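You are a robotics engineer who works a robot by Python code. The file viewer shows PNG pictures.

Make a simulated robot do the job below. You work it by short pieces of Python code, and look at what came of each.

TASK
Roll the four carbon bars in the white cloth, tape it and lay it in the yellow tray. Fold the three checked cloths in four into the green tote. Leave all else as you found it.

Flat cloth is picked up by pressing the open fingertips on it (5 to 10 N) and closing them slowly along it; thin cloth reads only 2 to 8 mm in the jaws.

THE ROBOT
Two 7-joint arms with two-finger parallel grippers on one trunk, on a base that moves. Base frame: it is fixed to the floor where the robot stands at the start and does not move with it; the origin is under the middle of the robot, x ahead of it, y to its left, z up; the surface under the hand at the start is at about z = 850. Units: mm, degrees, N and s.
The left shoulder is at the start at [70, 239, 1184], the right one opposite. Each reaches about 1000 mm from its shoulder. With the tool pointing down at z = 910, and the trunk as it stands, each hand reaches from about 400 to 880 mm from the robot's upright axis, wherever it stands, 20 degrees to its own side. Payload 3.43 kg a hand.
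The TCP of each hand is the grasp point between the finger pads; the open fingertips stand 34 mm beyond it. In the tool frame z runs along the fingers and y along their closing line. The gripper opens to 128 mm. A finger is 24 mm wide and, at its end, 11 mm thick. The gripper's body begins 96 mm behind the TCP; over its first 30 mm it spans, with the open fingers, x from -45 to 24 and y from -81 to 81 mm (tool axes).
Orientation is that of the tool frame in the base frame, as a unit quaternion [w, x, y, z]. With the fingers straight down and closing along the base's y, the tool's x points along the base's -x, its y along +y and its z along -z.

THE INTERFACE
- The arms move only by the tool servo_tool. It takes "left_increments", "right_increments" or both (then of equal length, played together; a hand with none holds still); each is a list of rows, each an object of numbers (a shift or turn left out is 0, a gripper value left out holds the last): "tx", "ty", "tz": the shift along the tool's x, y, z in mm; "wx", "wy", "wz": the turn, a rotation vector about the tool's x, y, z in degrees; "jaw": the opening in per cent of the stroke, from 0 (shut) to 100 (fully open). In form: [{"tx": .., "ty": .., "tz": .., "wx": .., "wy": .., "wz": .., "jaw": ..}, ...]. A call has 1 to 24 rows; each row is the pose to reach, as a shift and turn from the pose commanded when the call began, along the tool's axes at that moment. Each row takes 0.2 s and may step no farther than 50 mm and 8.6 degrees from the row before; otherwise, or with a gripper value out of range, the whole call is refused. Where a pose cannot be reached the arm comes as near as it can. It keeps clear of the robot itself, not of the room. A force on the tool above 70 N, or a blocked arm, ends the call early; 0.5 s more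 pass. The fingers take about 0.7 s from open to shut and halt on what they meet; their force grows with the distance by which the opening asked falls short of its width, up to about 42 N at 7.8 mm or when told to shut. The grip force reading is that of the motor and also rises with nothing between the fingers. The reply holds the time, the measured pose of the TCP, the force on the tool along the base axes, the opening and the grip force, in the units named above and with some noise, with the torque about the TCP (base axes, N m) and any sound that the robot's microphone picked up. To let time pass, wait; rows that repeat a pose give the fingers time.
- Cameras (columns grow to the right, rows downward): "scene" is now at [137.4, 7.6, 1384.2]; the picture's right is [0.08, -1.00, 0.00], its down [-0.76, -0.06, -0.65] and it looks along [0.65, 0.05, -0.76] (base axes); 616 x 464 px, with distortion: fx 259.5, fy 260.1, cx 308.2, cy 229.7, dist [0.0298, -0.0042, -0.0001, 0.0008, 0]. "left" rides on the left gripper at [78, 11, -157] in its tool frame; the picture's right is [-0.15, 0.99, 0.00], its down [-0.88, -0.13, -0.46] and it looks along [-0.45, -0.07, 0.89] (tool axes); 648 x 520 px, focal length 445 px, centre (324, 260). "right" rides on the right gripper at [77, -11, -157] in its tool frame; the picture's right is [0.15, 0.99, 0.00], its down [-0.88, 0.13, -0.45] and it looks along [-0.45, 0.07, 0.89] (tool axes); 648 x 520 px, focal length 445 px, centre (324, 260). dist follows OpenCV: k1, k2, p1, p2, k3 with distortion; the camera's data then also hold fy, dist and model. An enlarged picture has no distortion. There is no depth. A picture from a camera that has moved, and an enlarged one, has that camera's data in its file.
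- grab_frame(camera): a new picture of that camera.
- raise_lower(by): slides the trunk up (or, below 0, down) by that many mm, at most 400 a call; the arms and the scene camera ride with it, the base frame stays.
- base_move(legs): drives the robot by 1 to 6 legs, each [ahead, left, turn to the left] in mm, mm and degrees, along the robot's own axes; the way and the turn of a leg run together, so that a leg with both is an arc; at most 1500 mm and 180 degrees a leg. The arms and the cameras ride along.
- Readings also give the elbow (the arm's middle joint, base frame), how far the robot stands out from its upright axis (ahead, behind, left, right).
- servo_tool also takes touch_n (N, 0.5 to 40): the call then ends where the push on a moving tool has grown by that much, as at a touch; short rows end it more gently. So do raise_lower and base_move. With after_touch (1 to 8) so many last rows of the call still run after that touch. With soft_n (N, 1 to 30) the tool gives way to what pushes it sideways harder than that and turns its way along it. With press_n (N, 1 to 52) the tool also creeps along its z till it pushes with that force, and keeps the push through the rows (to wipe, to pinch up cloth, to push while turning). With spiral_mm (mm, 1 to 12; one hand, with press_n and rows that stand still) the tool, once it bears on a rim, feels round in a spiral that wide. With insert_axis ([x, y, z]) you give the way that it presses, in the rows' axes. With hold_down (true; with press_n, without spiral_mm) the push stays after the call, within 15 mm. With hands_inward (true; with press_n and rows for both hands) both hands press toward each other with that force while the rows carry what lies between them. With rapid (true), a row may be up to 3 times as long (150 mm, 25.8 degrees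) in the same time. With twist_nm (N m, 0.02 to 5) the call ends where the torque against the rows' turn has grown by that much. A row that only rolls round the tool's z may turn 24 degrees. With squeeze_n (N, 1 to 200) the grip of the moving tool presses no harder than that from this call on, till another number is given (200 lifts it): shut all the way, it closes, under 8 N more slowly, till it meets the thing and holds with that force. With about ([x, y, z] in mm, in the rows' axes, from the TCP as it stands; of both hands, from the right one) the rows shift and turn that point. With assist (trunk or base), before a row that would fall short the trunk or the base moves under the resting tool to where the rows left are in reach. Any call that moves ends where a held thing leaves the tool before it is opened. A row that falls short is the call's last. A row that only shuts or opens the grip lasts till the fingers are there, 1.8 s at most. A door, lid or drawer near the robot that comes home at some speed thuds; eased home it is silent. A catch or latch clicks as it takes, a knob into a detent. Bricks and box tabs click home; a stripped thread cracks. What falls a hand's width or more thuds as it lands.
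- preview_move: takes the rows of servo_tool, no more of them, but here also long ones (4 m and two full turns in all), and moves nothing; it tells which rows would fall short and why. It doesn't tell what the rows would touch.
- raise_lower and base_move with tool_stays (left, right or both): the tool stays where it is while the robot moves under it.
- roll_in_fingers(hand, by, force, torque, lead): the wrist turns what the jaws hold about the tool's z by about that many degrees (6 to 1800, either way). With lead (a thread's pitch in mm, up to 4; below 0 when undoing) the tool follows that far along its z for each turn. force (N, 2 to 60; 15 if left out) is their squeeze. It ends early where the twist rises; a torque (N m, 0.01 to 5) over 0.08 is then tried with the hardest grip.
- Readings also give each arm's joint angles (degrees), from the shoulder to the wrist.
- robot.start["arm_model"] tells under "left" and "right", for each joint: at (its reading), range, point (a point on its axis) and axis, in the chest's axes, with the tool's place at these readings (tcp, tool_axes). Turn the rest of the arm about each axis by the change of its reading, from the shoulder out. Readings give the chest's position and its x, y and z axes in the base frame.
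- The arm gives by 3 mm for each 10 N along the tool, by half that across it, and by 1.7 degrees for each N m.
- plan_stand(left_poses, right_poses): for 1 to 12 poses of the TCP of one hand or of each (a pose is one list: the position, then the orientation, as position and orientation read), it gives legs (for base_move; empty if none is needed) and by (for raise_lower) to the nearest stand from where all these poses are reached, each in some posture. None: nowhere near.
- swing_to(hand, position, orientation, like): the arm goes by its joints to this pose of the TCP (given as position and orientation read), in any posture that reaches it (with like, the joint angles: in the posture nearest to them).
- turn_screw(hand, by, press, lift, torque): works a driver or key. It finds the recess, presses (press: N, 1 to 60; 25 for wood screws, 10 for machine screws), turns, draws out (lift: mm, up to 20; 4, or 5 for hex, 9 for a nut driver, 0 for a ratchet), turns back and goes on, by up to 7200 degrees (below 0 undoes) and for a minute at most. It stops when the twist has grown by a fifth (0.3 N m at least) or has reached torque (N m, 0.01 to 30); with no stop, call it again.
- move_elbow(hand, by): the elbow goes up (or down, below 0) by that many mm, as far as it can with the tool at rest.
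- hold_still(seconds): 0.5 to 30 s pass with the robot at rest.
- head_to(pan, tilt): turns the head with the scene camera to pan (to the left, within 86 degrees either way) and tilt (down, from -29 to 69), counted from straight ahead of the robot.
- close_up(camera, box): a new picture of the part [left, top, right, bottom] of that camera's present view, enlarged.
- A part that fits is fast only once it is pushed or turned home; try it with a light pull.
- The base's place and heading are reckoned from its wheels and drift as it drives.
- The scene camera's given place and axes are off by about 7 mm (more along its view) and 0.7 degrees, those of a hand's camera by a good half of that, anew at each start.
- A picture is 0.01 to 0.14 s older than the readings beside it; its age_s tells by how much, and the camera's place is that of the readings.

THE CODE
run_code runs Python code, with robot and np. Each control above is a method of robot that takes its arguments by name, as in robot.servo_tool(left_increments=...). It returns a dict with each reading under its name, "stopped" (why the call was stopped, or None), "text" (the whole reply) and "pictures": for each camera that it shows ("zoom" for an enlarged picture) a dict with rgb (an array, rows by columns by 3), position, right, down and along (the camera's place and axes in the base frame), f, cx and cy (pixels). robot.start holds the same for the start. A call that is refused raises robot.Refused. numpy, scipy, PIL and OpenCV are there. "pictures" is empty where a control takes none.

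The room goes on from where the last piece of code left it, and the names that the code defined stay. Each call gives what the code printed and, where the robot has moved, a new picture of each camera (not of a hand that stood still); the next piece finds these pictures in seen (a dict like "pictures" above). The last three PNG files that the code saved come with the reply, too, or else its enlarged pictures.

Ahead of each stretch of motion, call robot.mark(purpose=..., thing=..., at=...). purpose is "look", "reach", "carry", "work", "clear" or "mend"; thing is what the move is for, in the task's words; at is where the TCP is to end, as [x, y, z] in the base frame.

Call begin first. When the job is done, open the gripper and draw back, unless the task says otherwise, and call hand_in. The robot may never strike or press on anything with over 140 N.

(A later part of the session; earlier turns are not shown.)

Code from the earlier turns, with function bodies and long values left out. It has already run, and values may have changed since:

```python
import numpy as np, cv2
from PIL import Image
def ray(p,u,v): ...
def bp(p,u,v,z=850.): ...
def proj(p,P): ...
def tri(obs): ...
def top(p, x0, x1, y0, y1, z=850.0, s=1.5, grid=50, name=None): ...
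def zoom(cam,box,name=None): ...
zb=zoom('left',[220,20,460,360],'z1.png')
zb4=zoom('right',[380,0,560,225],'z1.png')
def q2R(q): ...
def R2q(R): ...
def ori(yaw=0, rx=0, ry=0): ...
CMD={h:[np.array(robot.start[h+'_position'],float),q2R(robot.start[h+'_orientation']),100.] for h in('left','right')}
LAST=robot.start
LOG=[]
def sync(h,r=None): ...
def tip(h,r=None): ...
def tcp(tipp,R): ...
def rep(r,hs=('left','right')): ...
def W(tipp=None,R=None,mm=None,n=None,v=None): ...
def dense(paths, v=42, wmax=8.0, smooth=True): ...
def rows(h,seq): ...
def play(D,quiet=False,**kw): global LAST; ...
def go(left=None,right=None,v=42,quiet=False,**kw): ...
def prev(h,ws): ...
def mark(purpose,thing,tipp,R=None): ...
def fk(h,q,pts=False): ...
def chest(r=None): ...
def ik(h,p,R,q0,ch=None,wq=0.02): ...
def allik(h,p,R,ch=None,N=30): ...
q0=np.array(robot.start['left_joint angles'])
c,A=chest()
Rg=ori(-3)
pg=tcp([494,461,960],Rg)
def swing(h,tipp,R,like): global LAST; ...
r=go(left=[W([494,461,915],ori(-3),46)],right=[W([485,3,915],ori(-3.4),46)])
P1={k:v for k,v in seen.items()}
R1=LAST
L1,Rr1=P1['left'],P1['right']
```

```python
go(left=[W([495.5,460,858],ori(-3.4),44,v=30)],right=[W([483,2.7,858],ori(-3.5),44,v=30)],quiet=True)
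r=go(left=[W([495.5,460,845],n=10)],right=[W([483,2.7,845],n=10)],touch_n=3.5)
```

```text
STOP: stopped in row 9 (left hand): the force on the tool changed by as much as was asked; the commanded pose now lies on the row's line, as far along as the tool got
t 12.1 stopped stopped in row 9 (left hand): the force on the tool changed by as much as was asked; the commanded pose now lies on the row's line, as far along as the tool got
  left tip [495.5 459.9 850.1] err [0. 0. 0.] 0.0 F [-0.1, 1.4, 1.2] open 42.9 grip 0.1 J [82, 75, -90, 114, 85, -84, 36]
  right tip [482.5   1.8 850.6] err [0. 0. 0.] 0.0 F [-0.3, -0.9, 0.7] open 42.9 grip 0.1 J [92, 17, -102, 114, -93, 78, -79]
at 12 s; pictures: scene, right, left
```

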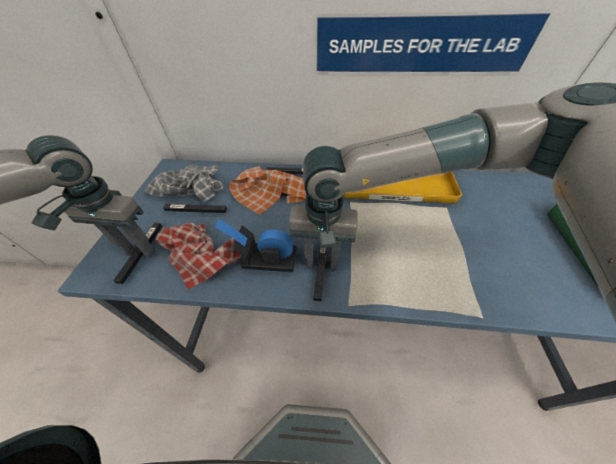

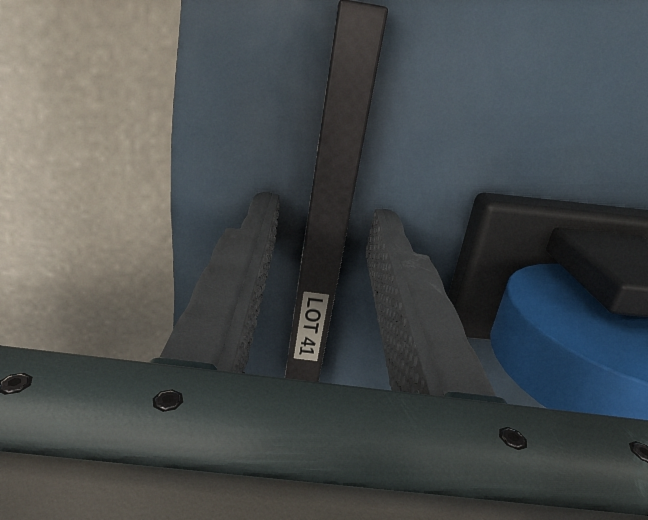

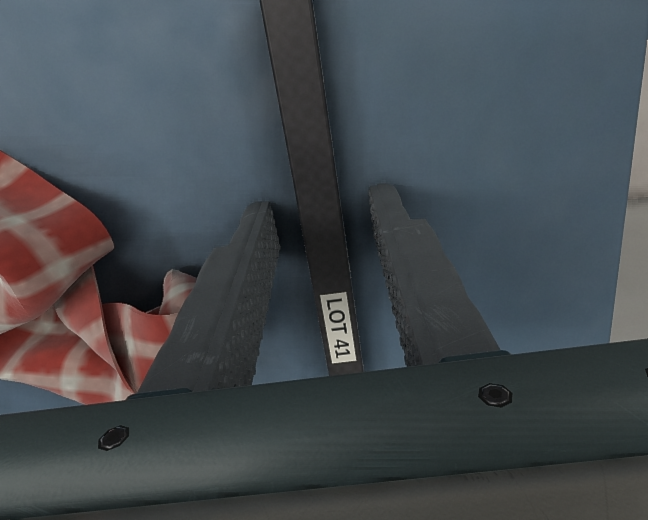

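```python
go(left=[W([495.5,459.5,856],ori(-3.4),30),W(mm=0),W(n=2)],right=[W([483,2.5,851.5],ori(-3.5),30),W(mm=0),W(n=2)],squeeze_n=22)
mark('carry','carbon bars',[487,-205,853],ori(-91))
r=go(left=[W([495.5,459.5,885]),W([500,455,950],ori(-12))],right=[W([483,2.5,880]),W([485,-15,915],ori(-18))])
```

```text
t 14.0 stopped None
  left tip [495.3 459.7 855.9] err [-0.2  0.3 -0.1] 0.2 F [0.3, 0.6, 1.5] open 17.0 grip 20.7 J [82, 75, -90, 114, 85, -84, 36]
  right tip [482.8   2.7 851.1] err [-0.3  0.2 -0.4] 0.2 F [0.7, -1.2, 0.3] open 17.4 grip 18.6 J [92, 16, -102, 114, -93, 78, -79]
t 15.2 stopped None
  left tip [499.9 455.5 949.9] err [ 0.   0.4 -0.1] 0.3 F [0.5, 0.1, -0.5] open 17.0 grip 21.3 J [90, 74, -83, 114, 92, -96, 28]
  right tip [484.1 -14.8 914.6] err [-1.   0.2 -0.4] 0.3 F [-0.2, -0.2, 0.0] open 17.4 grip 18.9 J [97, 20, -98, 116, -87, 82, -66]
at 15 s; pictures: scene, right, left
```

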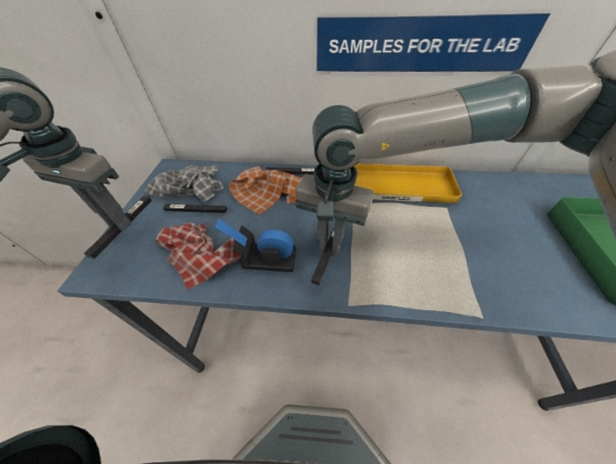

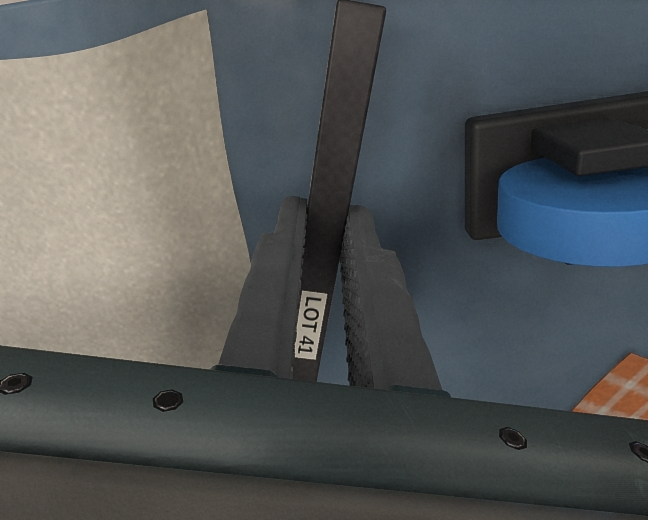

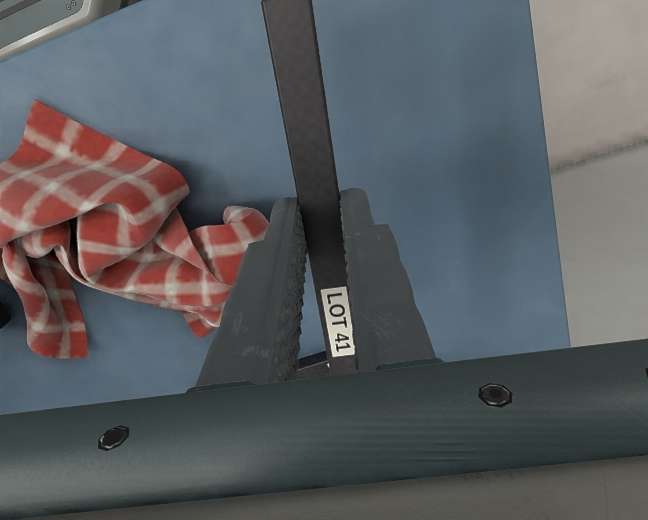

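```python
def base(legs,**kw):
    global LAST
    r=robot.base_move(legs=legs,**kw);LAST=r;LOG.append(r)
    for h in CMD: sync(h,r)
    print(r['robot x, y, heading'],r['stopped']);return r
base([[0,-130,0]])
prev('left',[W([500,300,1020],ori(-40)),W([490,100,1020],ori(-70)),W([469,-205,900],ori(-91)),W([469,-205,860],ori(-91))])
r=go(right=[W([487,-205,890],ori(-91))],left=[W([500,300,1020],ori(-50))])
top(seen['right'],330,760,-400,0,s=1.8,name='t1.png');top(seen['scene'],330,760,-400,0,s=1.8,name='t2.png');
```

```text
[2.0, -125.8, 0.2] None
left left hand would fall short: row 3, 4 (row 3: the arm would meet the other arm; short by 157.0 mm and 10.0 degrees; the last pose is in reach with the trunk moved by 250.0 mm; with assist the robot looks for a place from which the rows are in reach)
t 19.7 stopped None
  left tip [ 500.1  299.7 1019.9] err [ 0.1 -0.4 -0.1] 0.3 F [-0.1, 0.6, -0.9] open 17.0 grip 20.6 J [95, 70, -78, 114, 98, -104, -5]
  right tip [ 487.  -205.8  890.1] err [-0.1 -0.7  0.1] 0.3 F [0.1, -0.5, -0.4] open 17.4 grip 18.8 J [96, 28, -101, 121, -90, 80, 4]
at 20 s; pictures: scene, right, left, t1.png, t2.png
```

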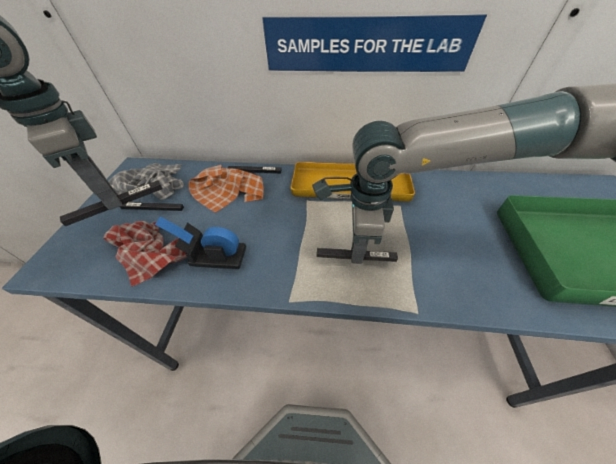

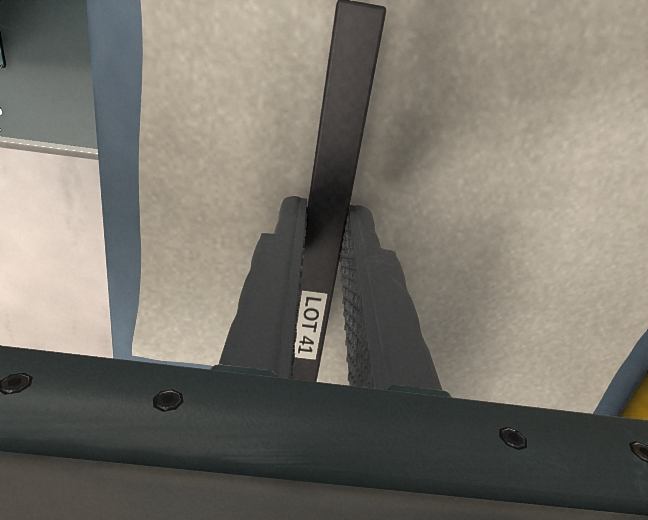

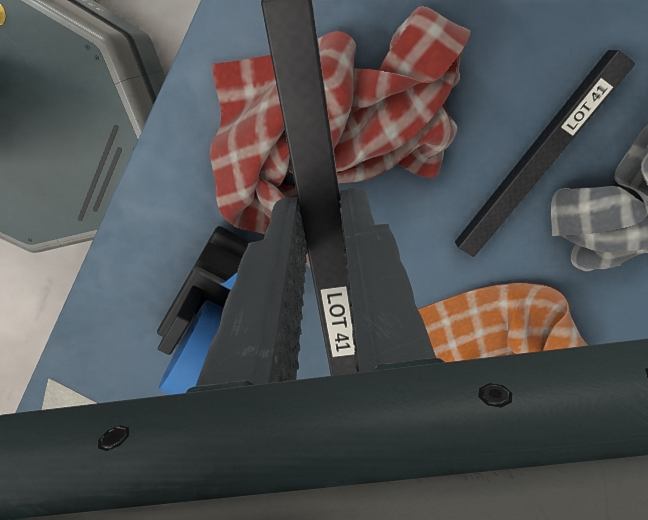

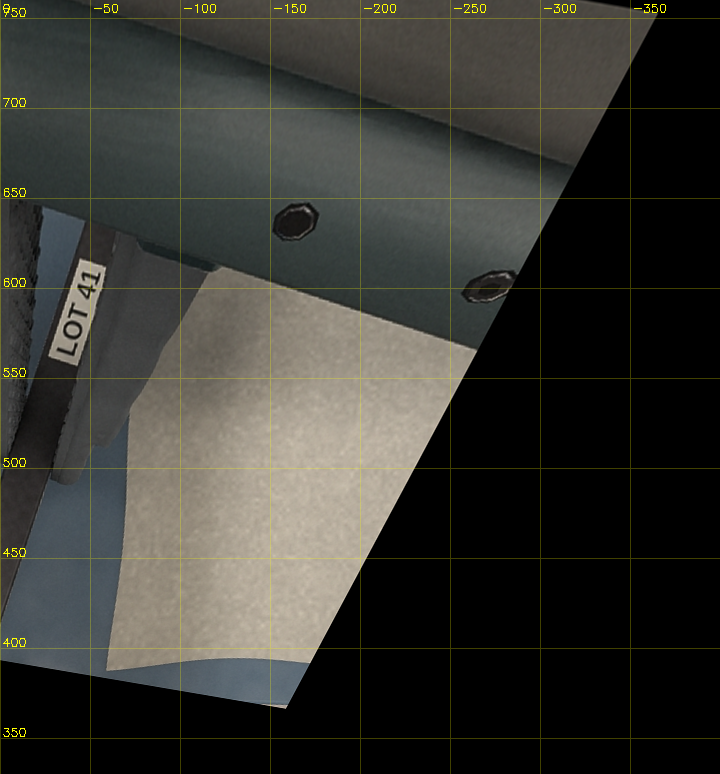

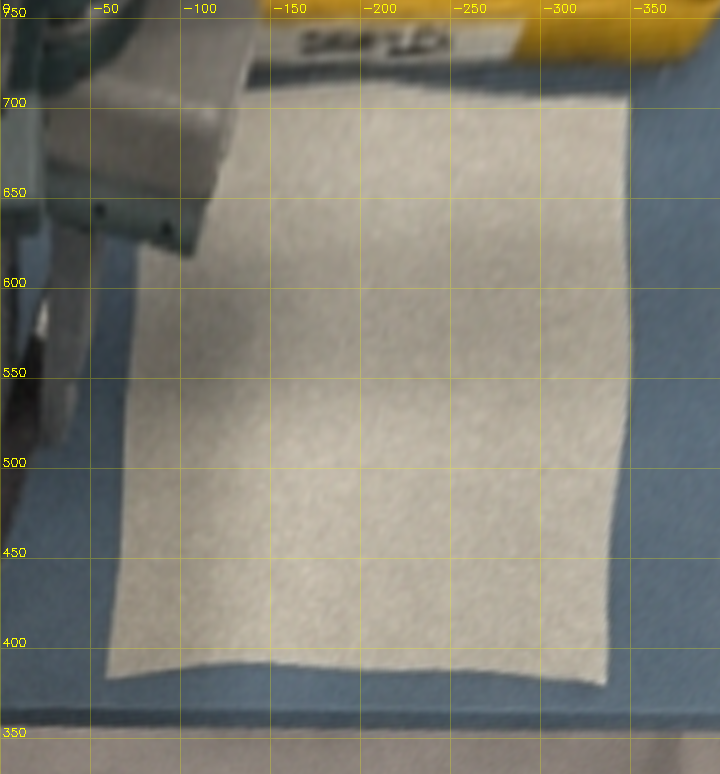

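```python
top(seen['right'],330,760,-400,0,s=1.8,name='t1.png');top(seen['scene'],330,900,-1000,0,s=1.2,name='t2.png');
top(seen['left'],330,900,0,620,s=1.5,name='t3.png');
P2=dict(seen)
```

```text
at 20 s; pictures: t1.png, t2.png, t3.png
```

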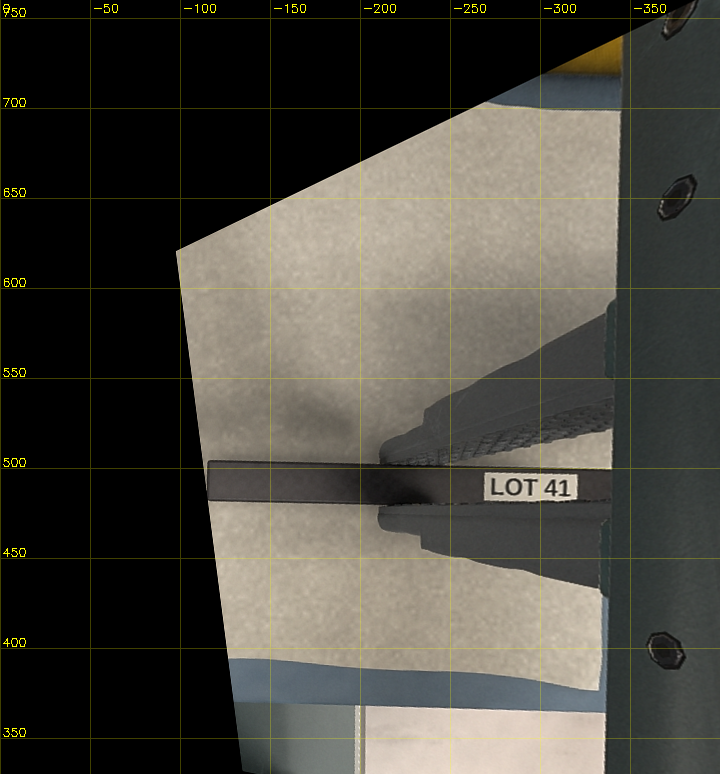

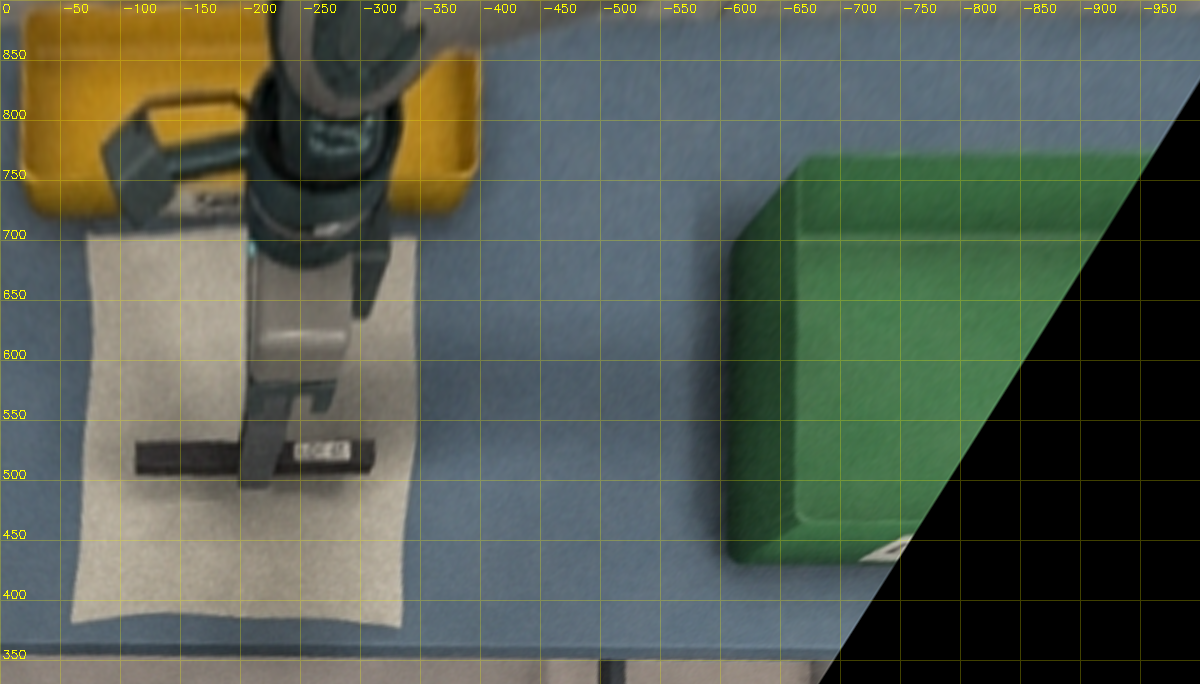

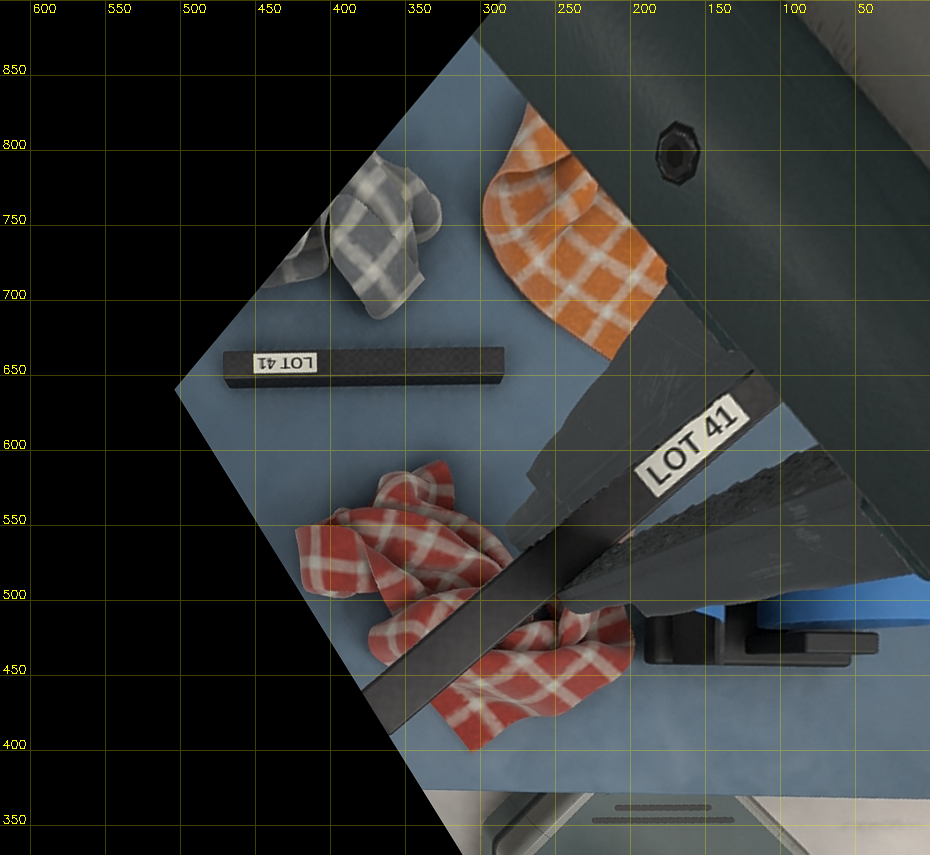

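```python
Rb=ori(-92)
go(right=[W([479.5,-202,860],Rb,v=25)],quiet=True)
r=go(right=[W([479.5,-202,849],n=8)],touch_n=3)
zoom('right',[200,100,460,310],'z1.png');
```

```text
STOP: stopped in row 8 (right hand): the force on the tool changed by as much as was asked; the commanded pose now lies on the row's line, as far along as the tool got
t 22.7 stopped stopped in row 8 (right hand): the force on the tool changed by as much as was asked; the commanded pose now lies on the row's line, as far along as the tool got
  right tip [ 479.2 -203.   851.7] err [0. 0. 0.] 0.0 F [0.6, -1.3, -0.1] open 17.4 grip 18.5 J [93, 27, -103, 121, -94, 78, 6]
at 23 s; pictures: scene, right, z1.png
```

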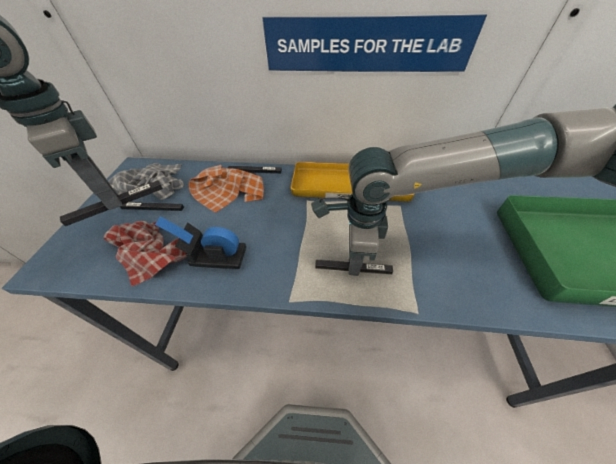

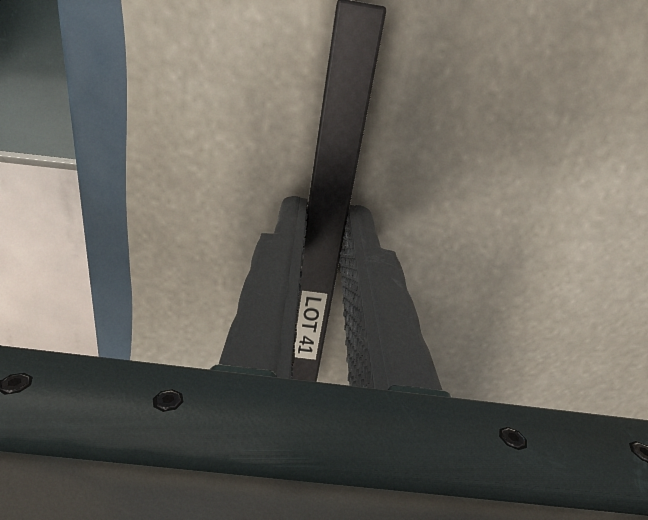

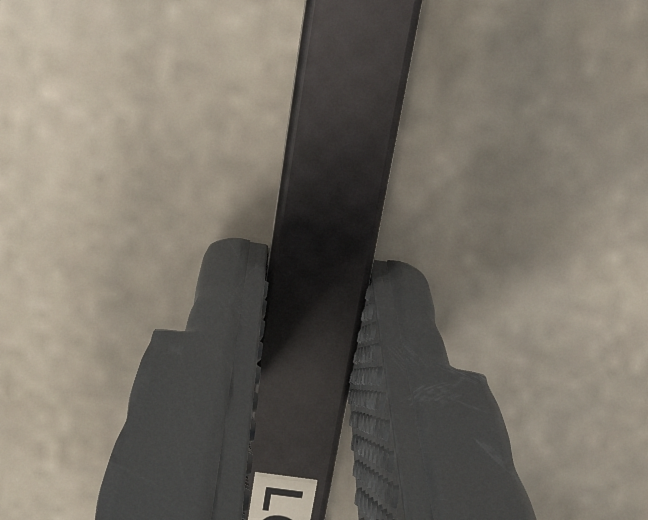

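```python
mark('clear','carbon bars',[440,-470,950],ori(-30))
go(right=[W([479.4,-202.5,852.5],Rb,30,n=2),W([479.4,-202.5,890]),W([465,-300,935],ori(-70))],quiet=True)
mark('carry','carbon bars',[460,-202,865],Rb)
go(right=[W([440,-480,950],ori(-25)),None,None],left=[W([485,30,1005],ori(-85)),W([468,-130,950],Rb),W([460,-202,885],Rb)])
```

```text
t 28.9 stopped None
  left tip [ 461.8 -202.4  883.4] err [ 1.7 -0.6 -1.6] 0.5 F [0.0, 0.7, -0.6] open 17.0 grip 21.0 J [85, 7, -88, 110, 85, -93, 11]
  right tip [ 440.3 -480.4  949.1] err [ 0.2 -0.4 -0.9] 0.3 F [-0.2, -0.8, 0.5] open 30.3 grip 0.1 J [102, 70, -97, 132, -84, 90, -94]
at 29 s; pictures: scene, right, left
```

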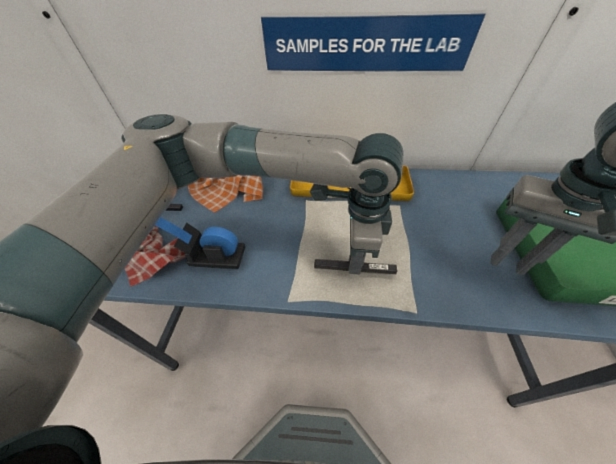

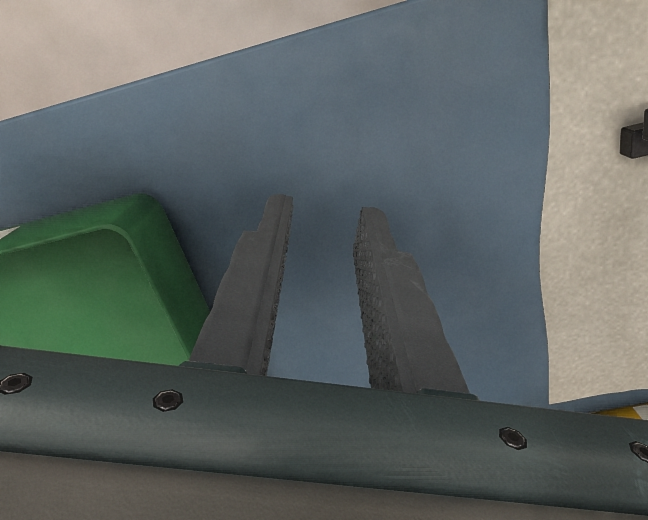

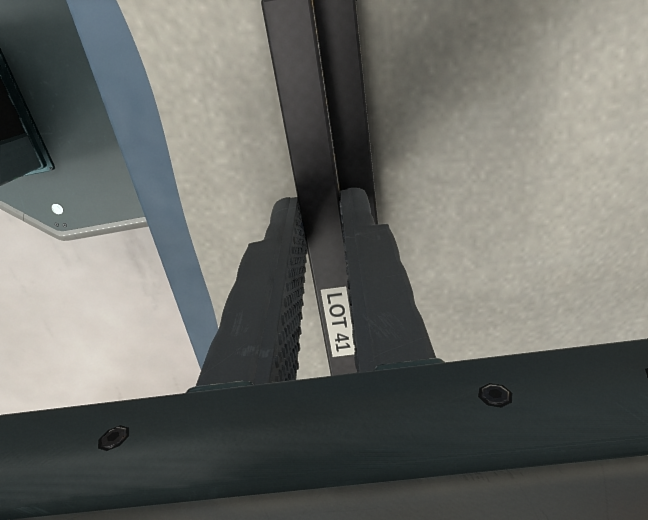

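```python
L=seen['left']
print('D far edge',bp(L,[356,371],[0,160],z=864).round(1))
zt=tip('left')[2]+7
print('held',bp(L,[262,312,290,335],[0,0,160,160],z=zt).round(1))
print('D end (right cam)',bp(seen['right'],[631,633],[126,158],z=864).round(1))
z=zoom('left',[240,0,420,145],'z1.png')
```

```text
D far edge [[ 490.2 -115.8  864. ]
 [ 487.7 -182.4  864. ]]
held [[ 455.1 -111.2  890.4]
 [ 472.7 -114.3  890.4]
 [ 452.8 -169.4  890.4]
 [ 471.3 -172.7  890.4]]
D end (right cam) [[ 466.6 -295.2  864. ]
 [ 487.4 -293.6  864. ]]
at 29 s; pictures: z1.png
```

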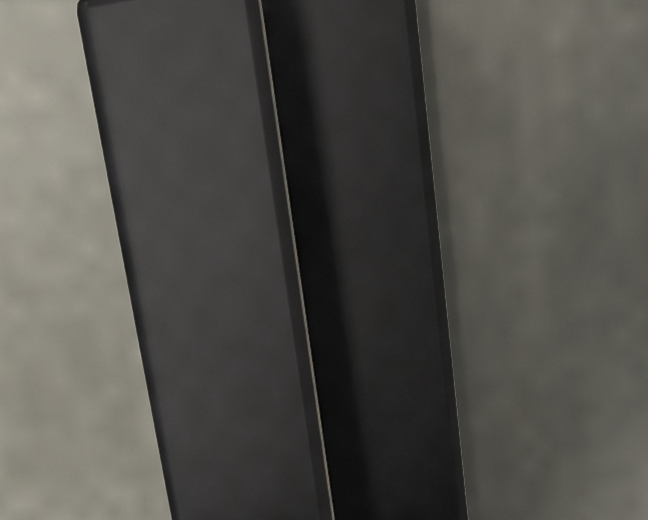

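```python
go(left=[W([458.8,-202.5,872],Rb,v=12)],quiet=True)
r=go(left=[W([458.8,-202.5,865],Rb,n=4)],touch_n=3)
mark('clear','carbon bars',[459,-202,900],Rb)
r=go(left=[W(mm=24,n=2),W(n=2),W([458.8,-202.5,905],Rb,34)])
```

```text
STOP: stopped in row 4 (left hand): the force on the tool changed by as much as was asked; the commanded pose now lies on the row's line, as far along as the tool got
t 31.4 stopped stopped in row 4 (left hand): the force on the tool changed by as much as was asked; the commanded pose now lies on the row's line, as far along as the tool got
  left tip [ 460.  -203.   865.3] err [0. 0. 0.] 0.0 F [-0.9, 0.7, 3.5] open 17.0 grip 20.8 J [83, 7, -90, 110, 83, -92, 11]
t 33.4 stopped None
  left tip [ 458.9 -202.2  904. ] err [ 0.2  0.3 -1. ] 0.3 F [-0.1, 0.1, -0.3] open 34.4 grip 0.0 J [86, 8, -86, 110, 87, -94, 11]
at 33 s; pictures: scene, left
```

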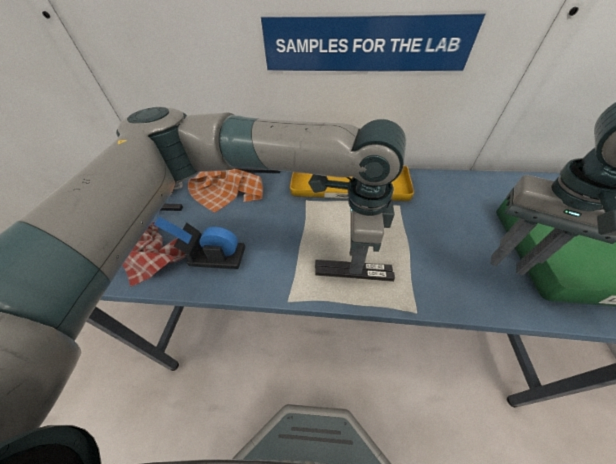

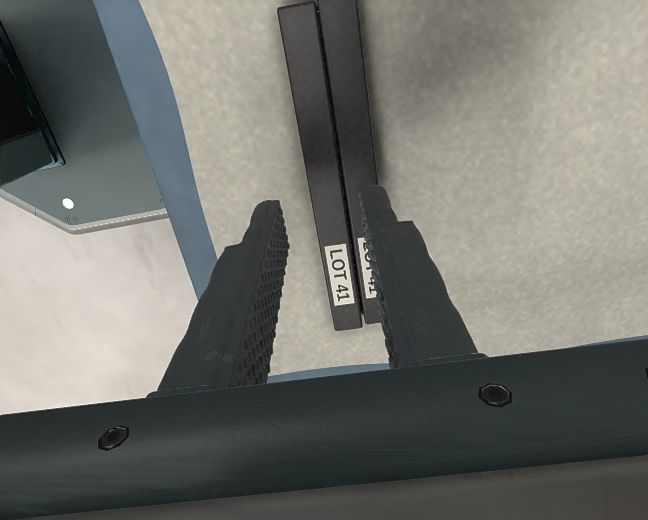

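```python
L=seen['left'];print('pair',bp(L,[278,317,335,362,356,365],[9,2,330,328,0,323],z=865).round(1))
RB=ori(-89.5)
mark('reach','carbon bars',[652,378,853],RB)
r=go(left=[W([560,-70,945],mm=44),W([630,160,945],RB),W([650,350,915]),W([652,378,890])])
top(r['pictures']['left'],560,780,230,500,z=864,s=2.5,name='t1.png');
```

```text
pair [[ 453.8 -112.4  865. ]
 [ 471.6 -113.   865. ]
 [ 448.7 -291.4  865. ]
 [ 465.7 -293.   865. ]
 [ 488.9 -115.4  865. ]
 [ 468.1 -289.5  865. ]]
t 37.5 stopped None
  left tip [653.1 378.2 887.6] err [ 1.3  0.2 -2.4] 0.4 F [0.0, 0.5, 0.5] open 42.2 grip 0.2 J [84, 58, -84, 78, 87, -91, -71]
Traceback (most recent call last):
  File "code20", line 6, in <module>
    top(r['pictures']['left'],560,780,230,500,z=864,s=2.5,name='t1.png');
        ~~~~~~~~~~~~~^^^^^^^^
KeyError: 'left'
at 38 s; pictures: scene, left
```

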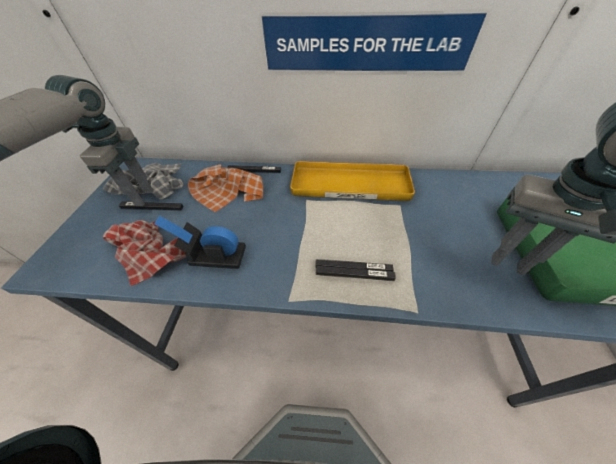

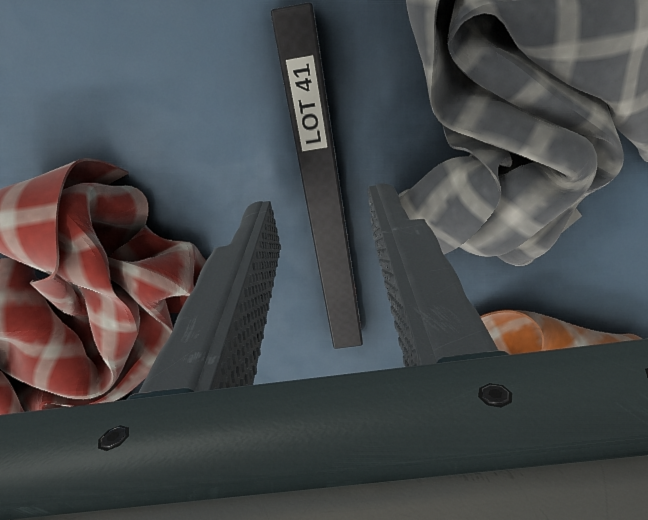

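```python
def pic(cam): return robot.grab_frame(camera=cam)['pictures'][cam]
P3=dict(seen);L=seen['left']
c=bp(L,[271,312,334,361],[10,3,348,345],z=864);print(c.round(1))
cb=c.mean(0);d=(c[2]+c[3]-c[0]-c[1]);yb=np.degrees(np.arctan2(d[1],d[0]));print(cb,yb)
# left camera reads about 2.5 mm toward its own side and 1 mm to the picture's left
RB=ori(yb);pb=cb+RB.apply([-2.5,1,0])
go(left=[W([pb[0],pb[1],854],RB,36,v=20),W(mm=0),W(n=2)])
mark('carry','carbon bars',[479,-202,870],Rb)
r=go(left=[W([pb[0],pb[1],885]),W([645,340,935]),W([625,130,950]),W([560,-80,945],Rb),W([490,-190,915]),W([479,-202,890])])
```

```text
[[642.7 467.2 864. ]
 [660.1 467.2 864. ]
 [645.6 286.9 864. ]
 [661.9 287.  864. ]]
[652.57429574 377.06860187 864.        ] -89.25338679771738
t 39.8 stopped None
  left tip [655.3 375.1 851.6] err [ 1.9  0.5 -2.4] 0.4 F [0.4, 0.1, 0.5] open 17.4 grip 19.3 J [81, 58, -84, 77, 86, -87, -70]
t 44.4 stopped None
  left tip [ 479.5 -201.6  889.1] err [ 0.6  0.5 -0.9] 0.4 F [-0.2, 0.3, -0.1] open 17.4 grip 19.1 J [84, 8, -87, 107, 85, -93, 7]
at 44 s; pictures: scene, left
```

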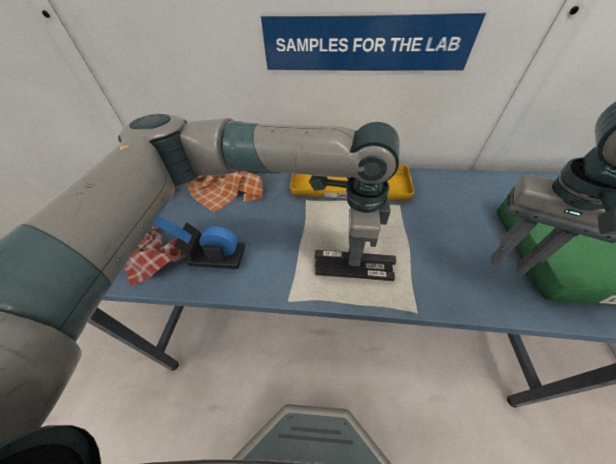

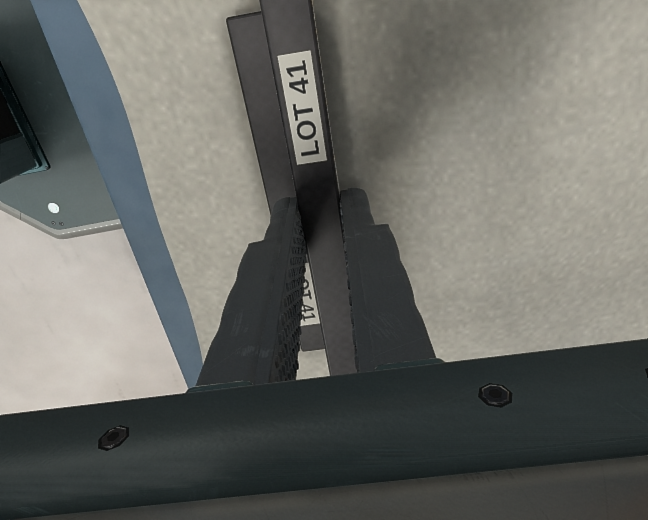

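```python
go(left=[W([478.3,-203,874],Rb,v=15)],quiet=True)
r=go(left=[W([478.3,-203,865],Rb,n=6)],touch_n=3)
t=tip('left')
mark('clear','carbon bars',[478,-202,910],Rb)
r=go(left=[W([478.3,-203,t[2]+1.2],Rb,25,n=2),W(n=1),W([478.3,-203,915],Rb,34)])
RC=ori(-90,0,-13)
print(RC.apply([0,0,1]))
prev('left',[W([600,-60,960],Rb),W([780,90,950],RC),W([840,105,890],RC),W([850,105,856],RC)])
```

```text
STOP: stopped in row 6 (left hand): the force on the tool changed by as much as was asked; the commanded pose now lies on the row's line, as far along as the tool got
t 47.2 stopped stopped in row 6 (left hand): the force on the tool changed by as much as was asked; the commanded pose now lies on the row's line, as far along as the tool got
  left tip [ 478.4 -202.8  866.2] err [0. 0. 0.] 0.0 F [0.1, 0.5, -0.4] open 17.4 grip 19.1 J [83, 8, -89, 107, 83, -92, 7]
t 48.6 stopped None
  left tip [ 478.2 -203.5  915. ] err [-0.2 -0.5  0. ] 0.3 F [0.1, 0.2, 0.6] open 34.4 grip 0.0 J [87, 8, -86, 108, 88, -95, 8]
[ 0.22495105  0.         -0.97437006]
left every row is in reach
at 49 s; pictures: scene, left
```

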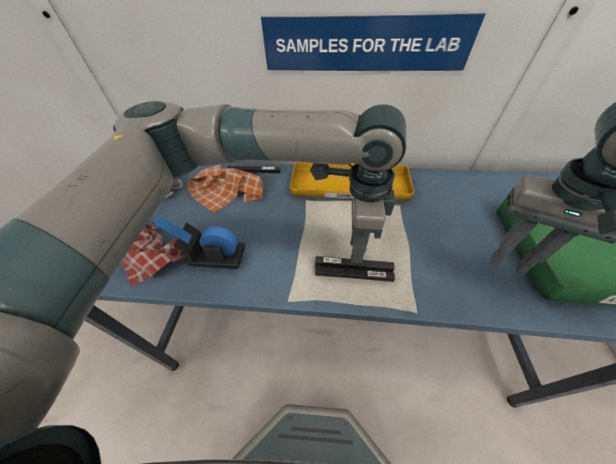

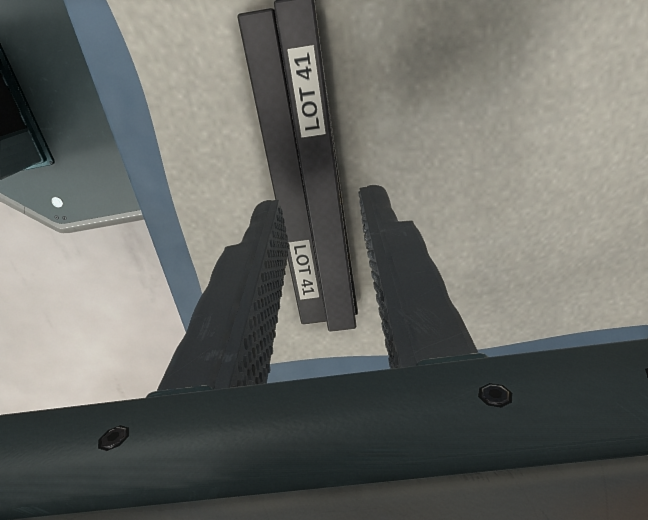

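```python
L=seen['left'];print('top bar',bp(L,[274,311,328,356],[4,0,331,328],z=879).round(1))
mark('reach','carbon bars',[850,110,856],RC)
r=go(left=[W([640,-50,950],ori(-91,0,-6),40),W([780,85,945],RC),W([822,110,915],RC)])
L=pic('left');top(L,680,960,-40,280,z=864,s=2.5,name='t1.png');
```

```text
top bar [[ 471.8 -111.5  879. ]
 [ 488.3 -112.9  879. ]
 [ 465.1 -290.3  879. ]
 [ 482.6 -291.1  879. ]]
t 51.8 stopped None
  left tip [821.1 110.6 915.8] err [-0.9  0.5  0.8] 0.2 F [-0.4, 0.2, 0.2] open 40.3 grip 0.1 J [88, 28, -85, 64, 78, -82, -54]
at 52 s; pictures: scene, left, t1.png
```

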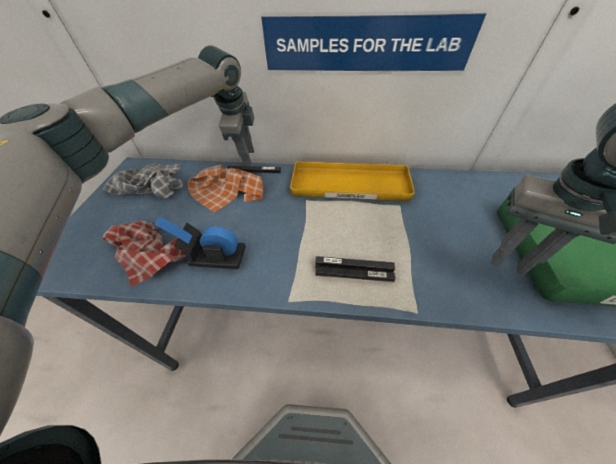

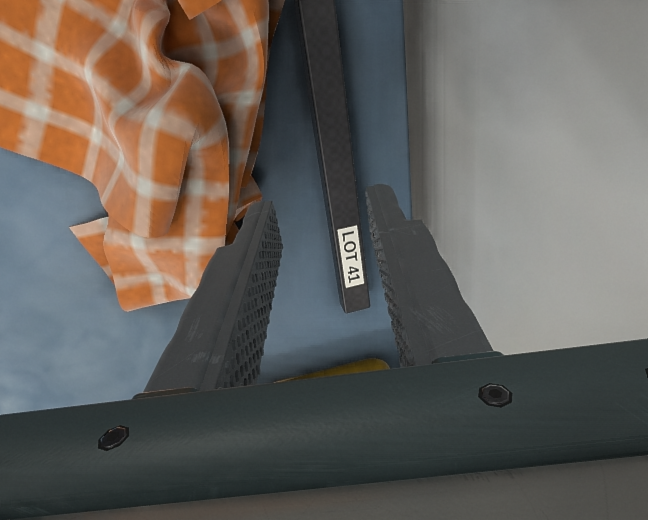

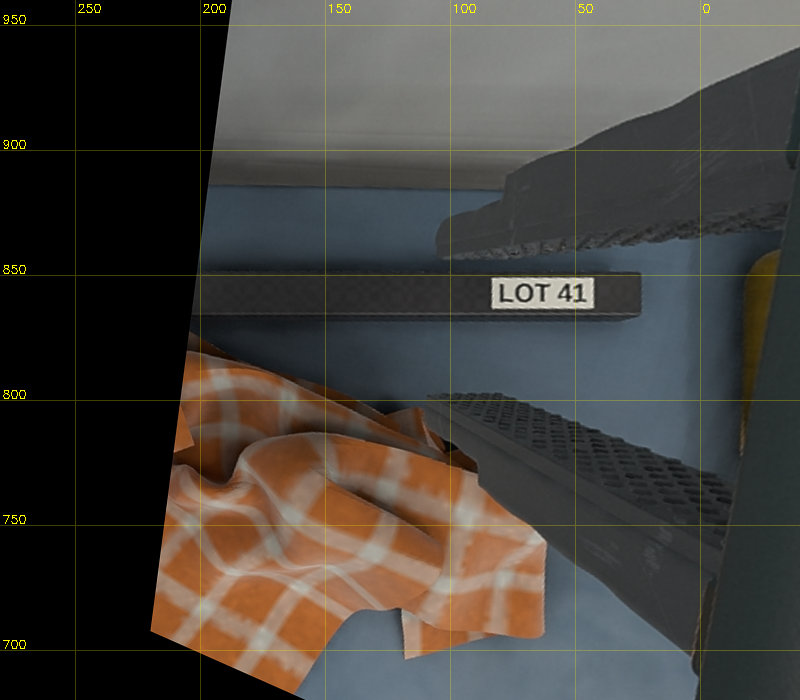

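```python
P4=dict(seen)
go(left=[W([838,111,882],RC,36,v=25),W([843.5,111.5,862],RC,34,v=15)],quiet=True)
r=go(left=[W([844.5,111.5,856],RC,n=4)],touch_n=3)
r=go(left=[W(mm=0),W(n=2)])
if 14<r['left_opening']<24:
    mark('carry','carbon bars',[459,-202,880],Rb)
    r=go(left=[W([838,111,895],RC,v=25),W([790,85,945],RC),W([620,-70,955],ori(-91,0,-6)),W([480,-190,925],Rb),W([458,-202.5,905],Rb)])
```

```text
t 54.2 stopped None
  left tip [844.4 112.  856.7] err [-0.2  0.3  0.7] 0.4 F [-0.1, 0.4, 0.6] open 33.3 grip 0.1 J [83, 24, -85, 55, 76, -77, -58]
t 55.5 stopped None
  left tip [844.5 112.4 856.7] err [0.  0.8 0.7] 0.3 F [0.2, 0.4, 0.3] open 18.5 grip 19.8 J [83, 24, -84, 54, 76, -77, -59]
t 59.3 stopped None
  left tip [ 457.9 -203.3  904.8] err [-0.1 -0.8 -0.2] 0.1 F [0.1, 0.8, -0.2] open 18.5 grip 19.5 J [86, 7, -86, 110, 87, -95, 11]
at 59 s; pictures: scene, left
```

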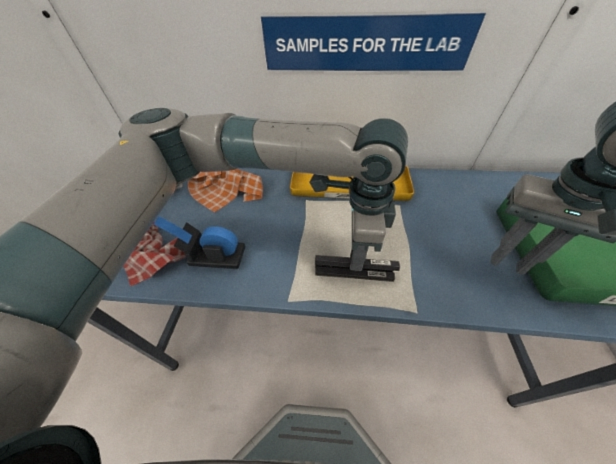

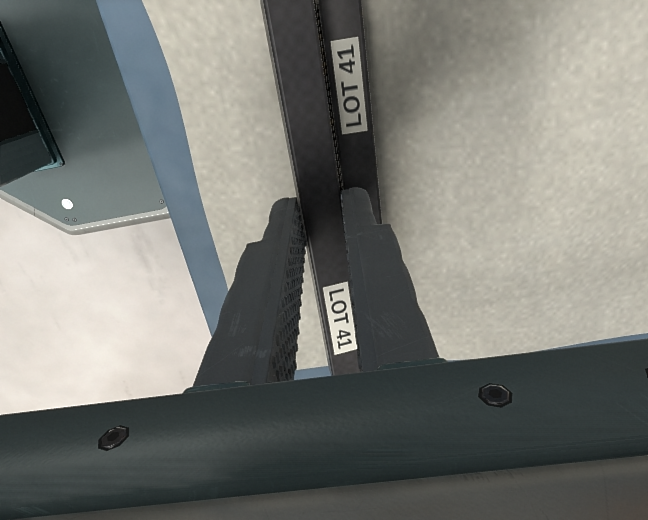

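```python
R8=ori(-92,0,-8)
go(left=[W([459.3,-202,886],R8,v=10)],quiet=True)
r=go(left=[W([459.3,-202,876.5],R8,n=6)],touch_n=3)
t=tip('left')
mark('clear','carbon bars',[455,-202,920],Rb)
r=go(left=[W([459.3,-202,t[2]+0.8],R8,25,n=2),W(n=2),W([455,-202,920],ori(-92,0,-4),34)])
```

```text
t 61.7 stopped None
  left tip [ 459.2 -202.3  877.1] err [-0.1 -0.3  0.6] 0.1 F [0.1, 0.6, 0.6] open 18.5 grip 19.4 J [85, 7, -91, 116, 77, -93, 17]
t 63.6 stopped None
  left tip [ 455.1 -202.5  920.2] err [ 0.1 -0.6  0.2] 0.1 F [-0.2, 0.6, -0.5] open 33.7 grip 0.1 J [88, 7, -86, 114, 86, -95, 15]
at 64 s; pictures: scene, left
```

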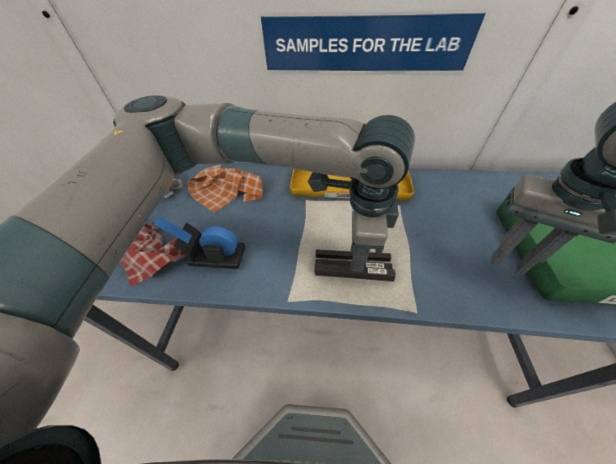

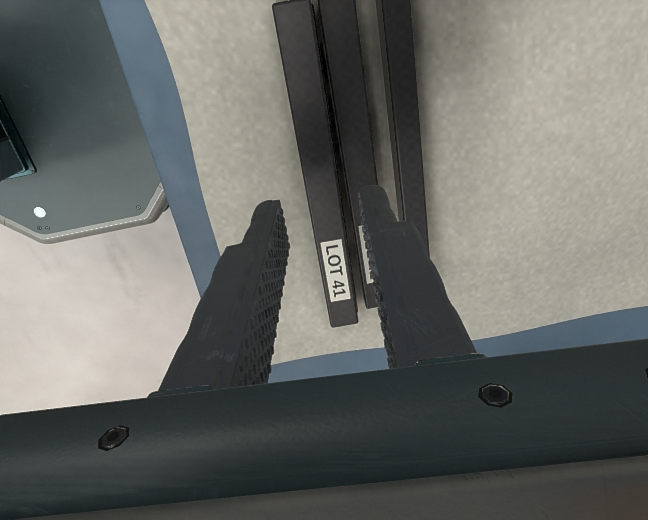

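```python
z1=zoom('left',[250,0,470,180],'z1.png');z2=zoom('scene',[305,230,405,300],'z2.png');z3=zoom('right',[540,70,648,200],'z3.png')
```

```text
at 64 s; pictures: z1.png, z2.png, z3.png
```

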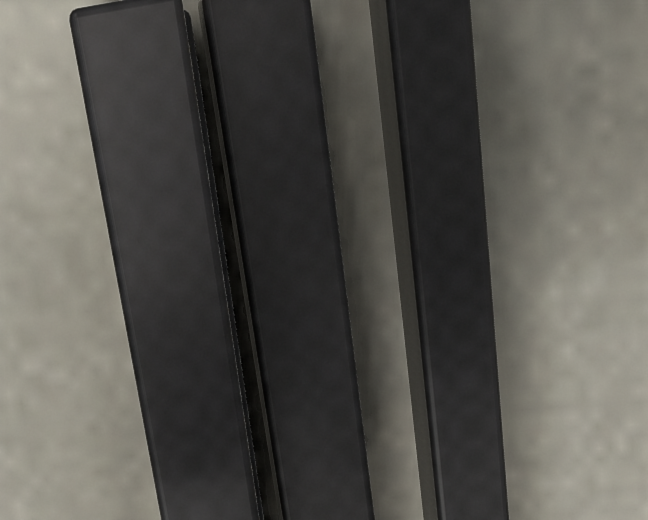

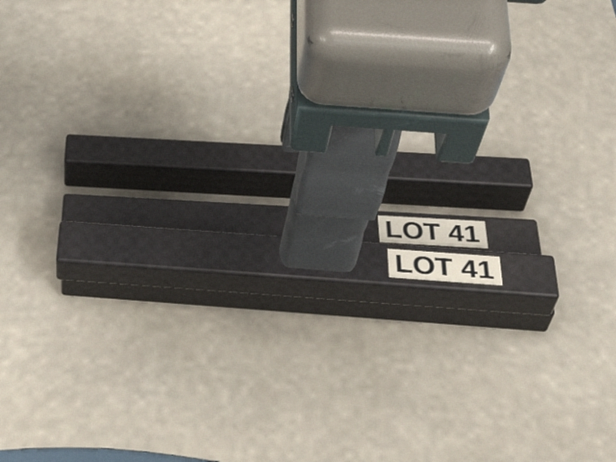

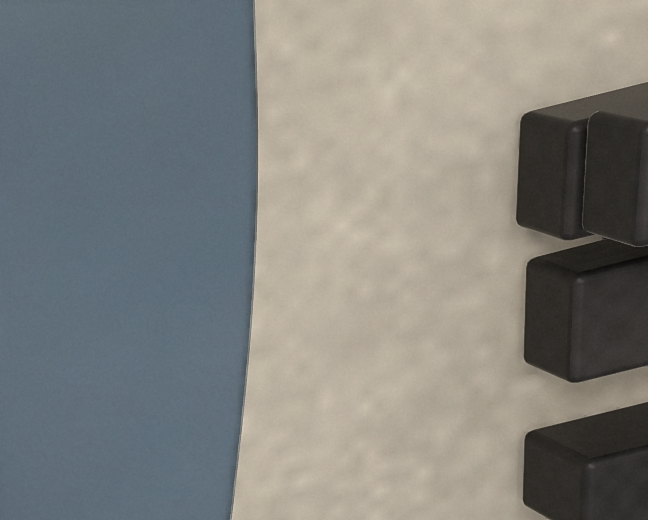

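```python
off=Rb.apply([-2.5,1,0])
print('C',(bp(z1,[70,181,162,265],[10,2,519,519],z=879)+off).round(1))
print('D',(bp(z1,[202,310,284,374],[2,2,519,519],z=865)+off).round(1))
print('B',(bp(z1,[386,470,438,509],[2,2,519,519],z=868.5)+off).round(1))
print('right cam ends: A',bp(z3,[570,563],[122,238],z=865).round(1),'C',bp(z3,[645,640],[122,245],z=879).round(1),'D',bp(z3,[573,570],[278,380],z=865).round(1),'B',bp(z3,586,464,z=868.5).round(1))
print('scene C',bp(z2,[60,56,553,558],[224,260,257,297],z=879).round(1));print('scene B',bp(z2,[67,65,529,532],[135,162,159,184],z=868.5).round(1))
```

```text
C [[ 451.5 -112.2  879. ]
 [ 468.8 -114.2  879. ]
 [ 449.2 -195.1  879. ]
 [ 468.  -198.9  879. ]]
D [[ 473.  -114.   865. ]
 [ 490.8 -117.2  865. ]
 [ 472.4 -203.9  865. ]
 [ 490.1 -207.5  865. ]]
B [[ 502.8 -119.6  868.5]
 [ 516.7 -122.   868.5]
 [ 502.1 -208.9  868.5]
 [ 516.  -211.7  868.5]]
right cam ends: A [[ 450.5 -297.7  865. ]
 [ 467.7 -298.4  865. ]] C [[ 449.1 -295.8  879. ]
 [ 466.6 -295.9  879. ]] D [[ 474.3 -296.8  865. ]
 [ 490.7 -296.9  865. ]] B [ 504.  -296.3  868.5]
scene C [[ 462.8 -113.6  879. ]
 [ 447.3 -113.1  879. ]
 [ 462.1 -293.2  879. ]
 [ 445.4 -292.7  879. ]]
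scene B [[ 511.1 -113.6  868.5]
 [ 498.1 -113.6  868.5]
 [ 513.1 -293.5  868.5]
 [ 501.3 -293.1  868.5]]
at 64 s; pictures: none, as the robot has not moved
```

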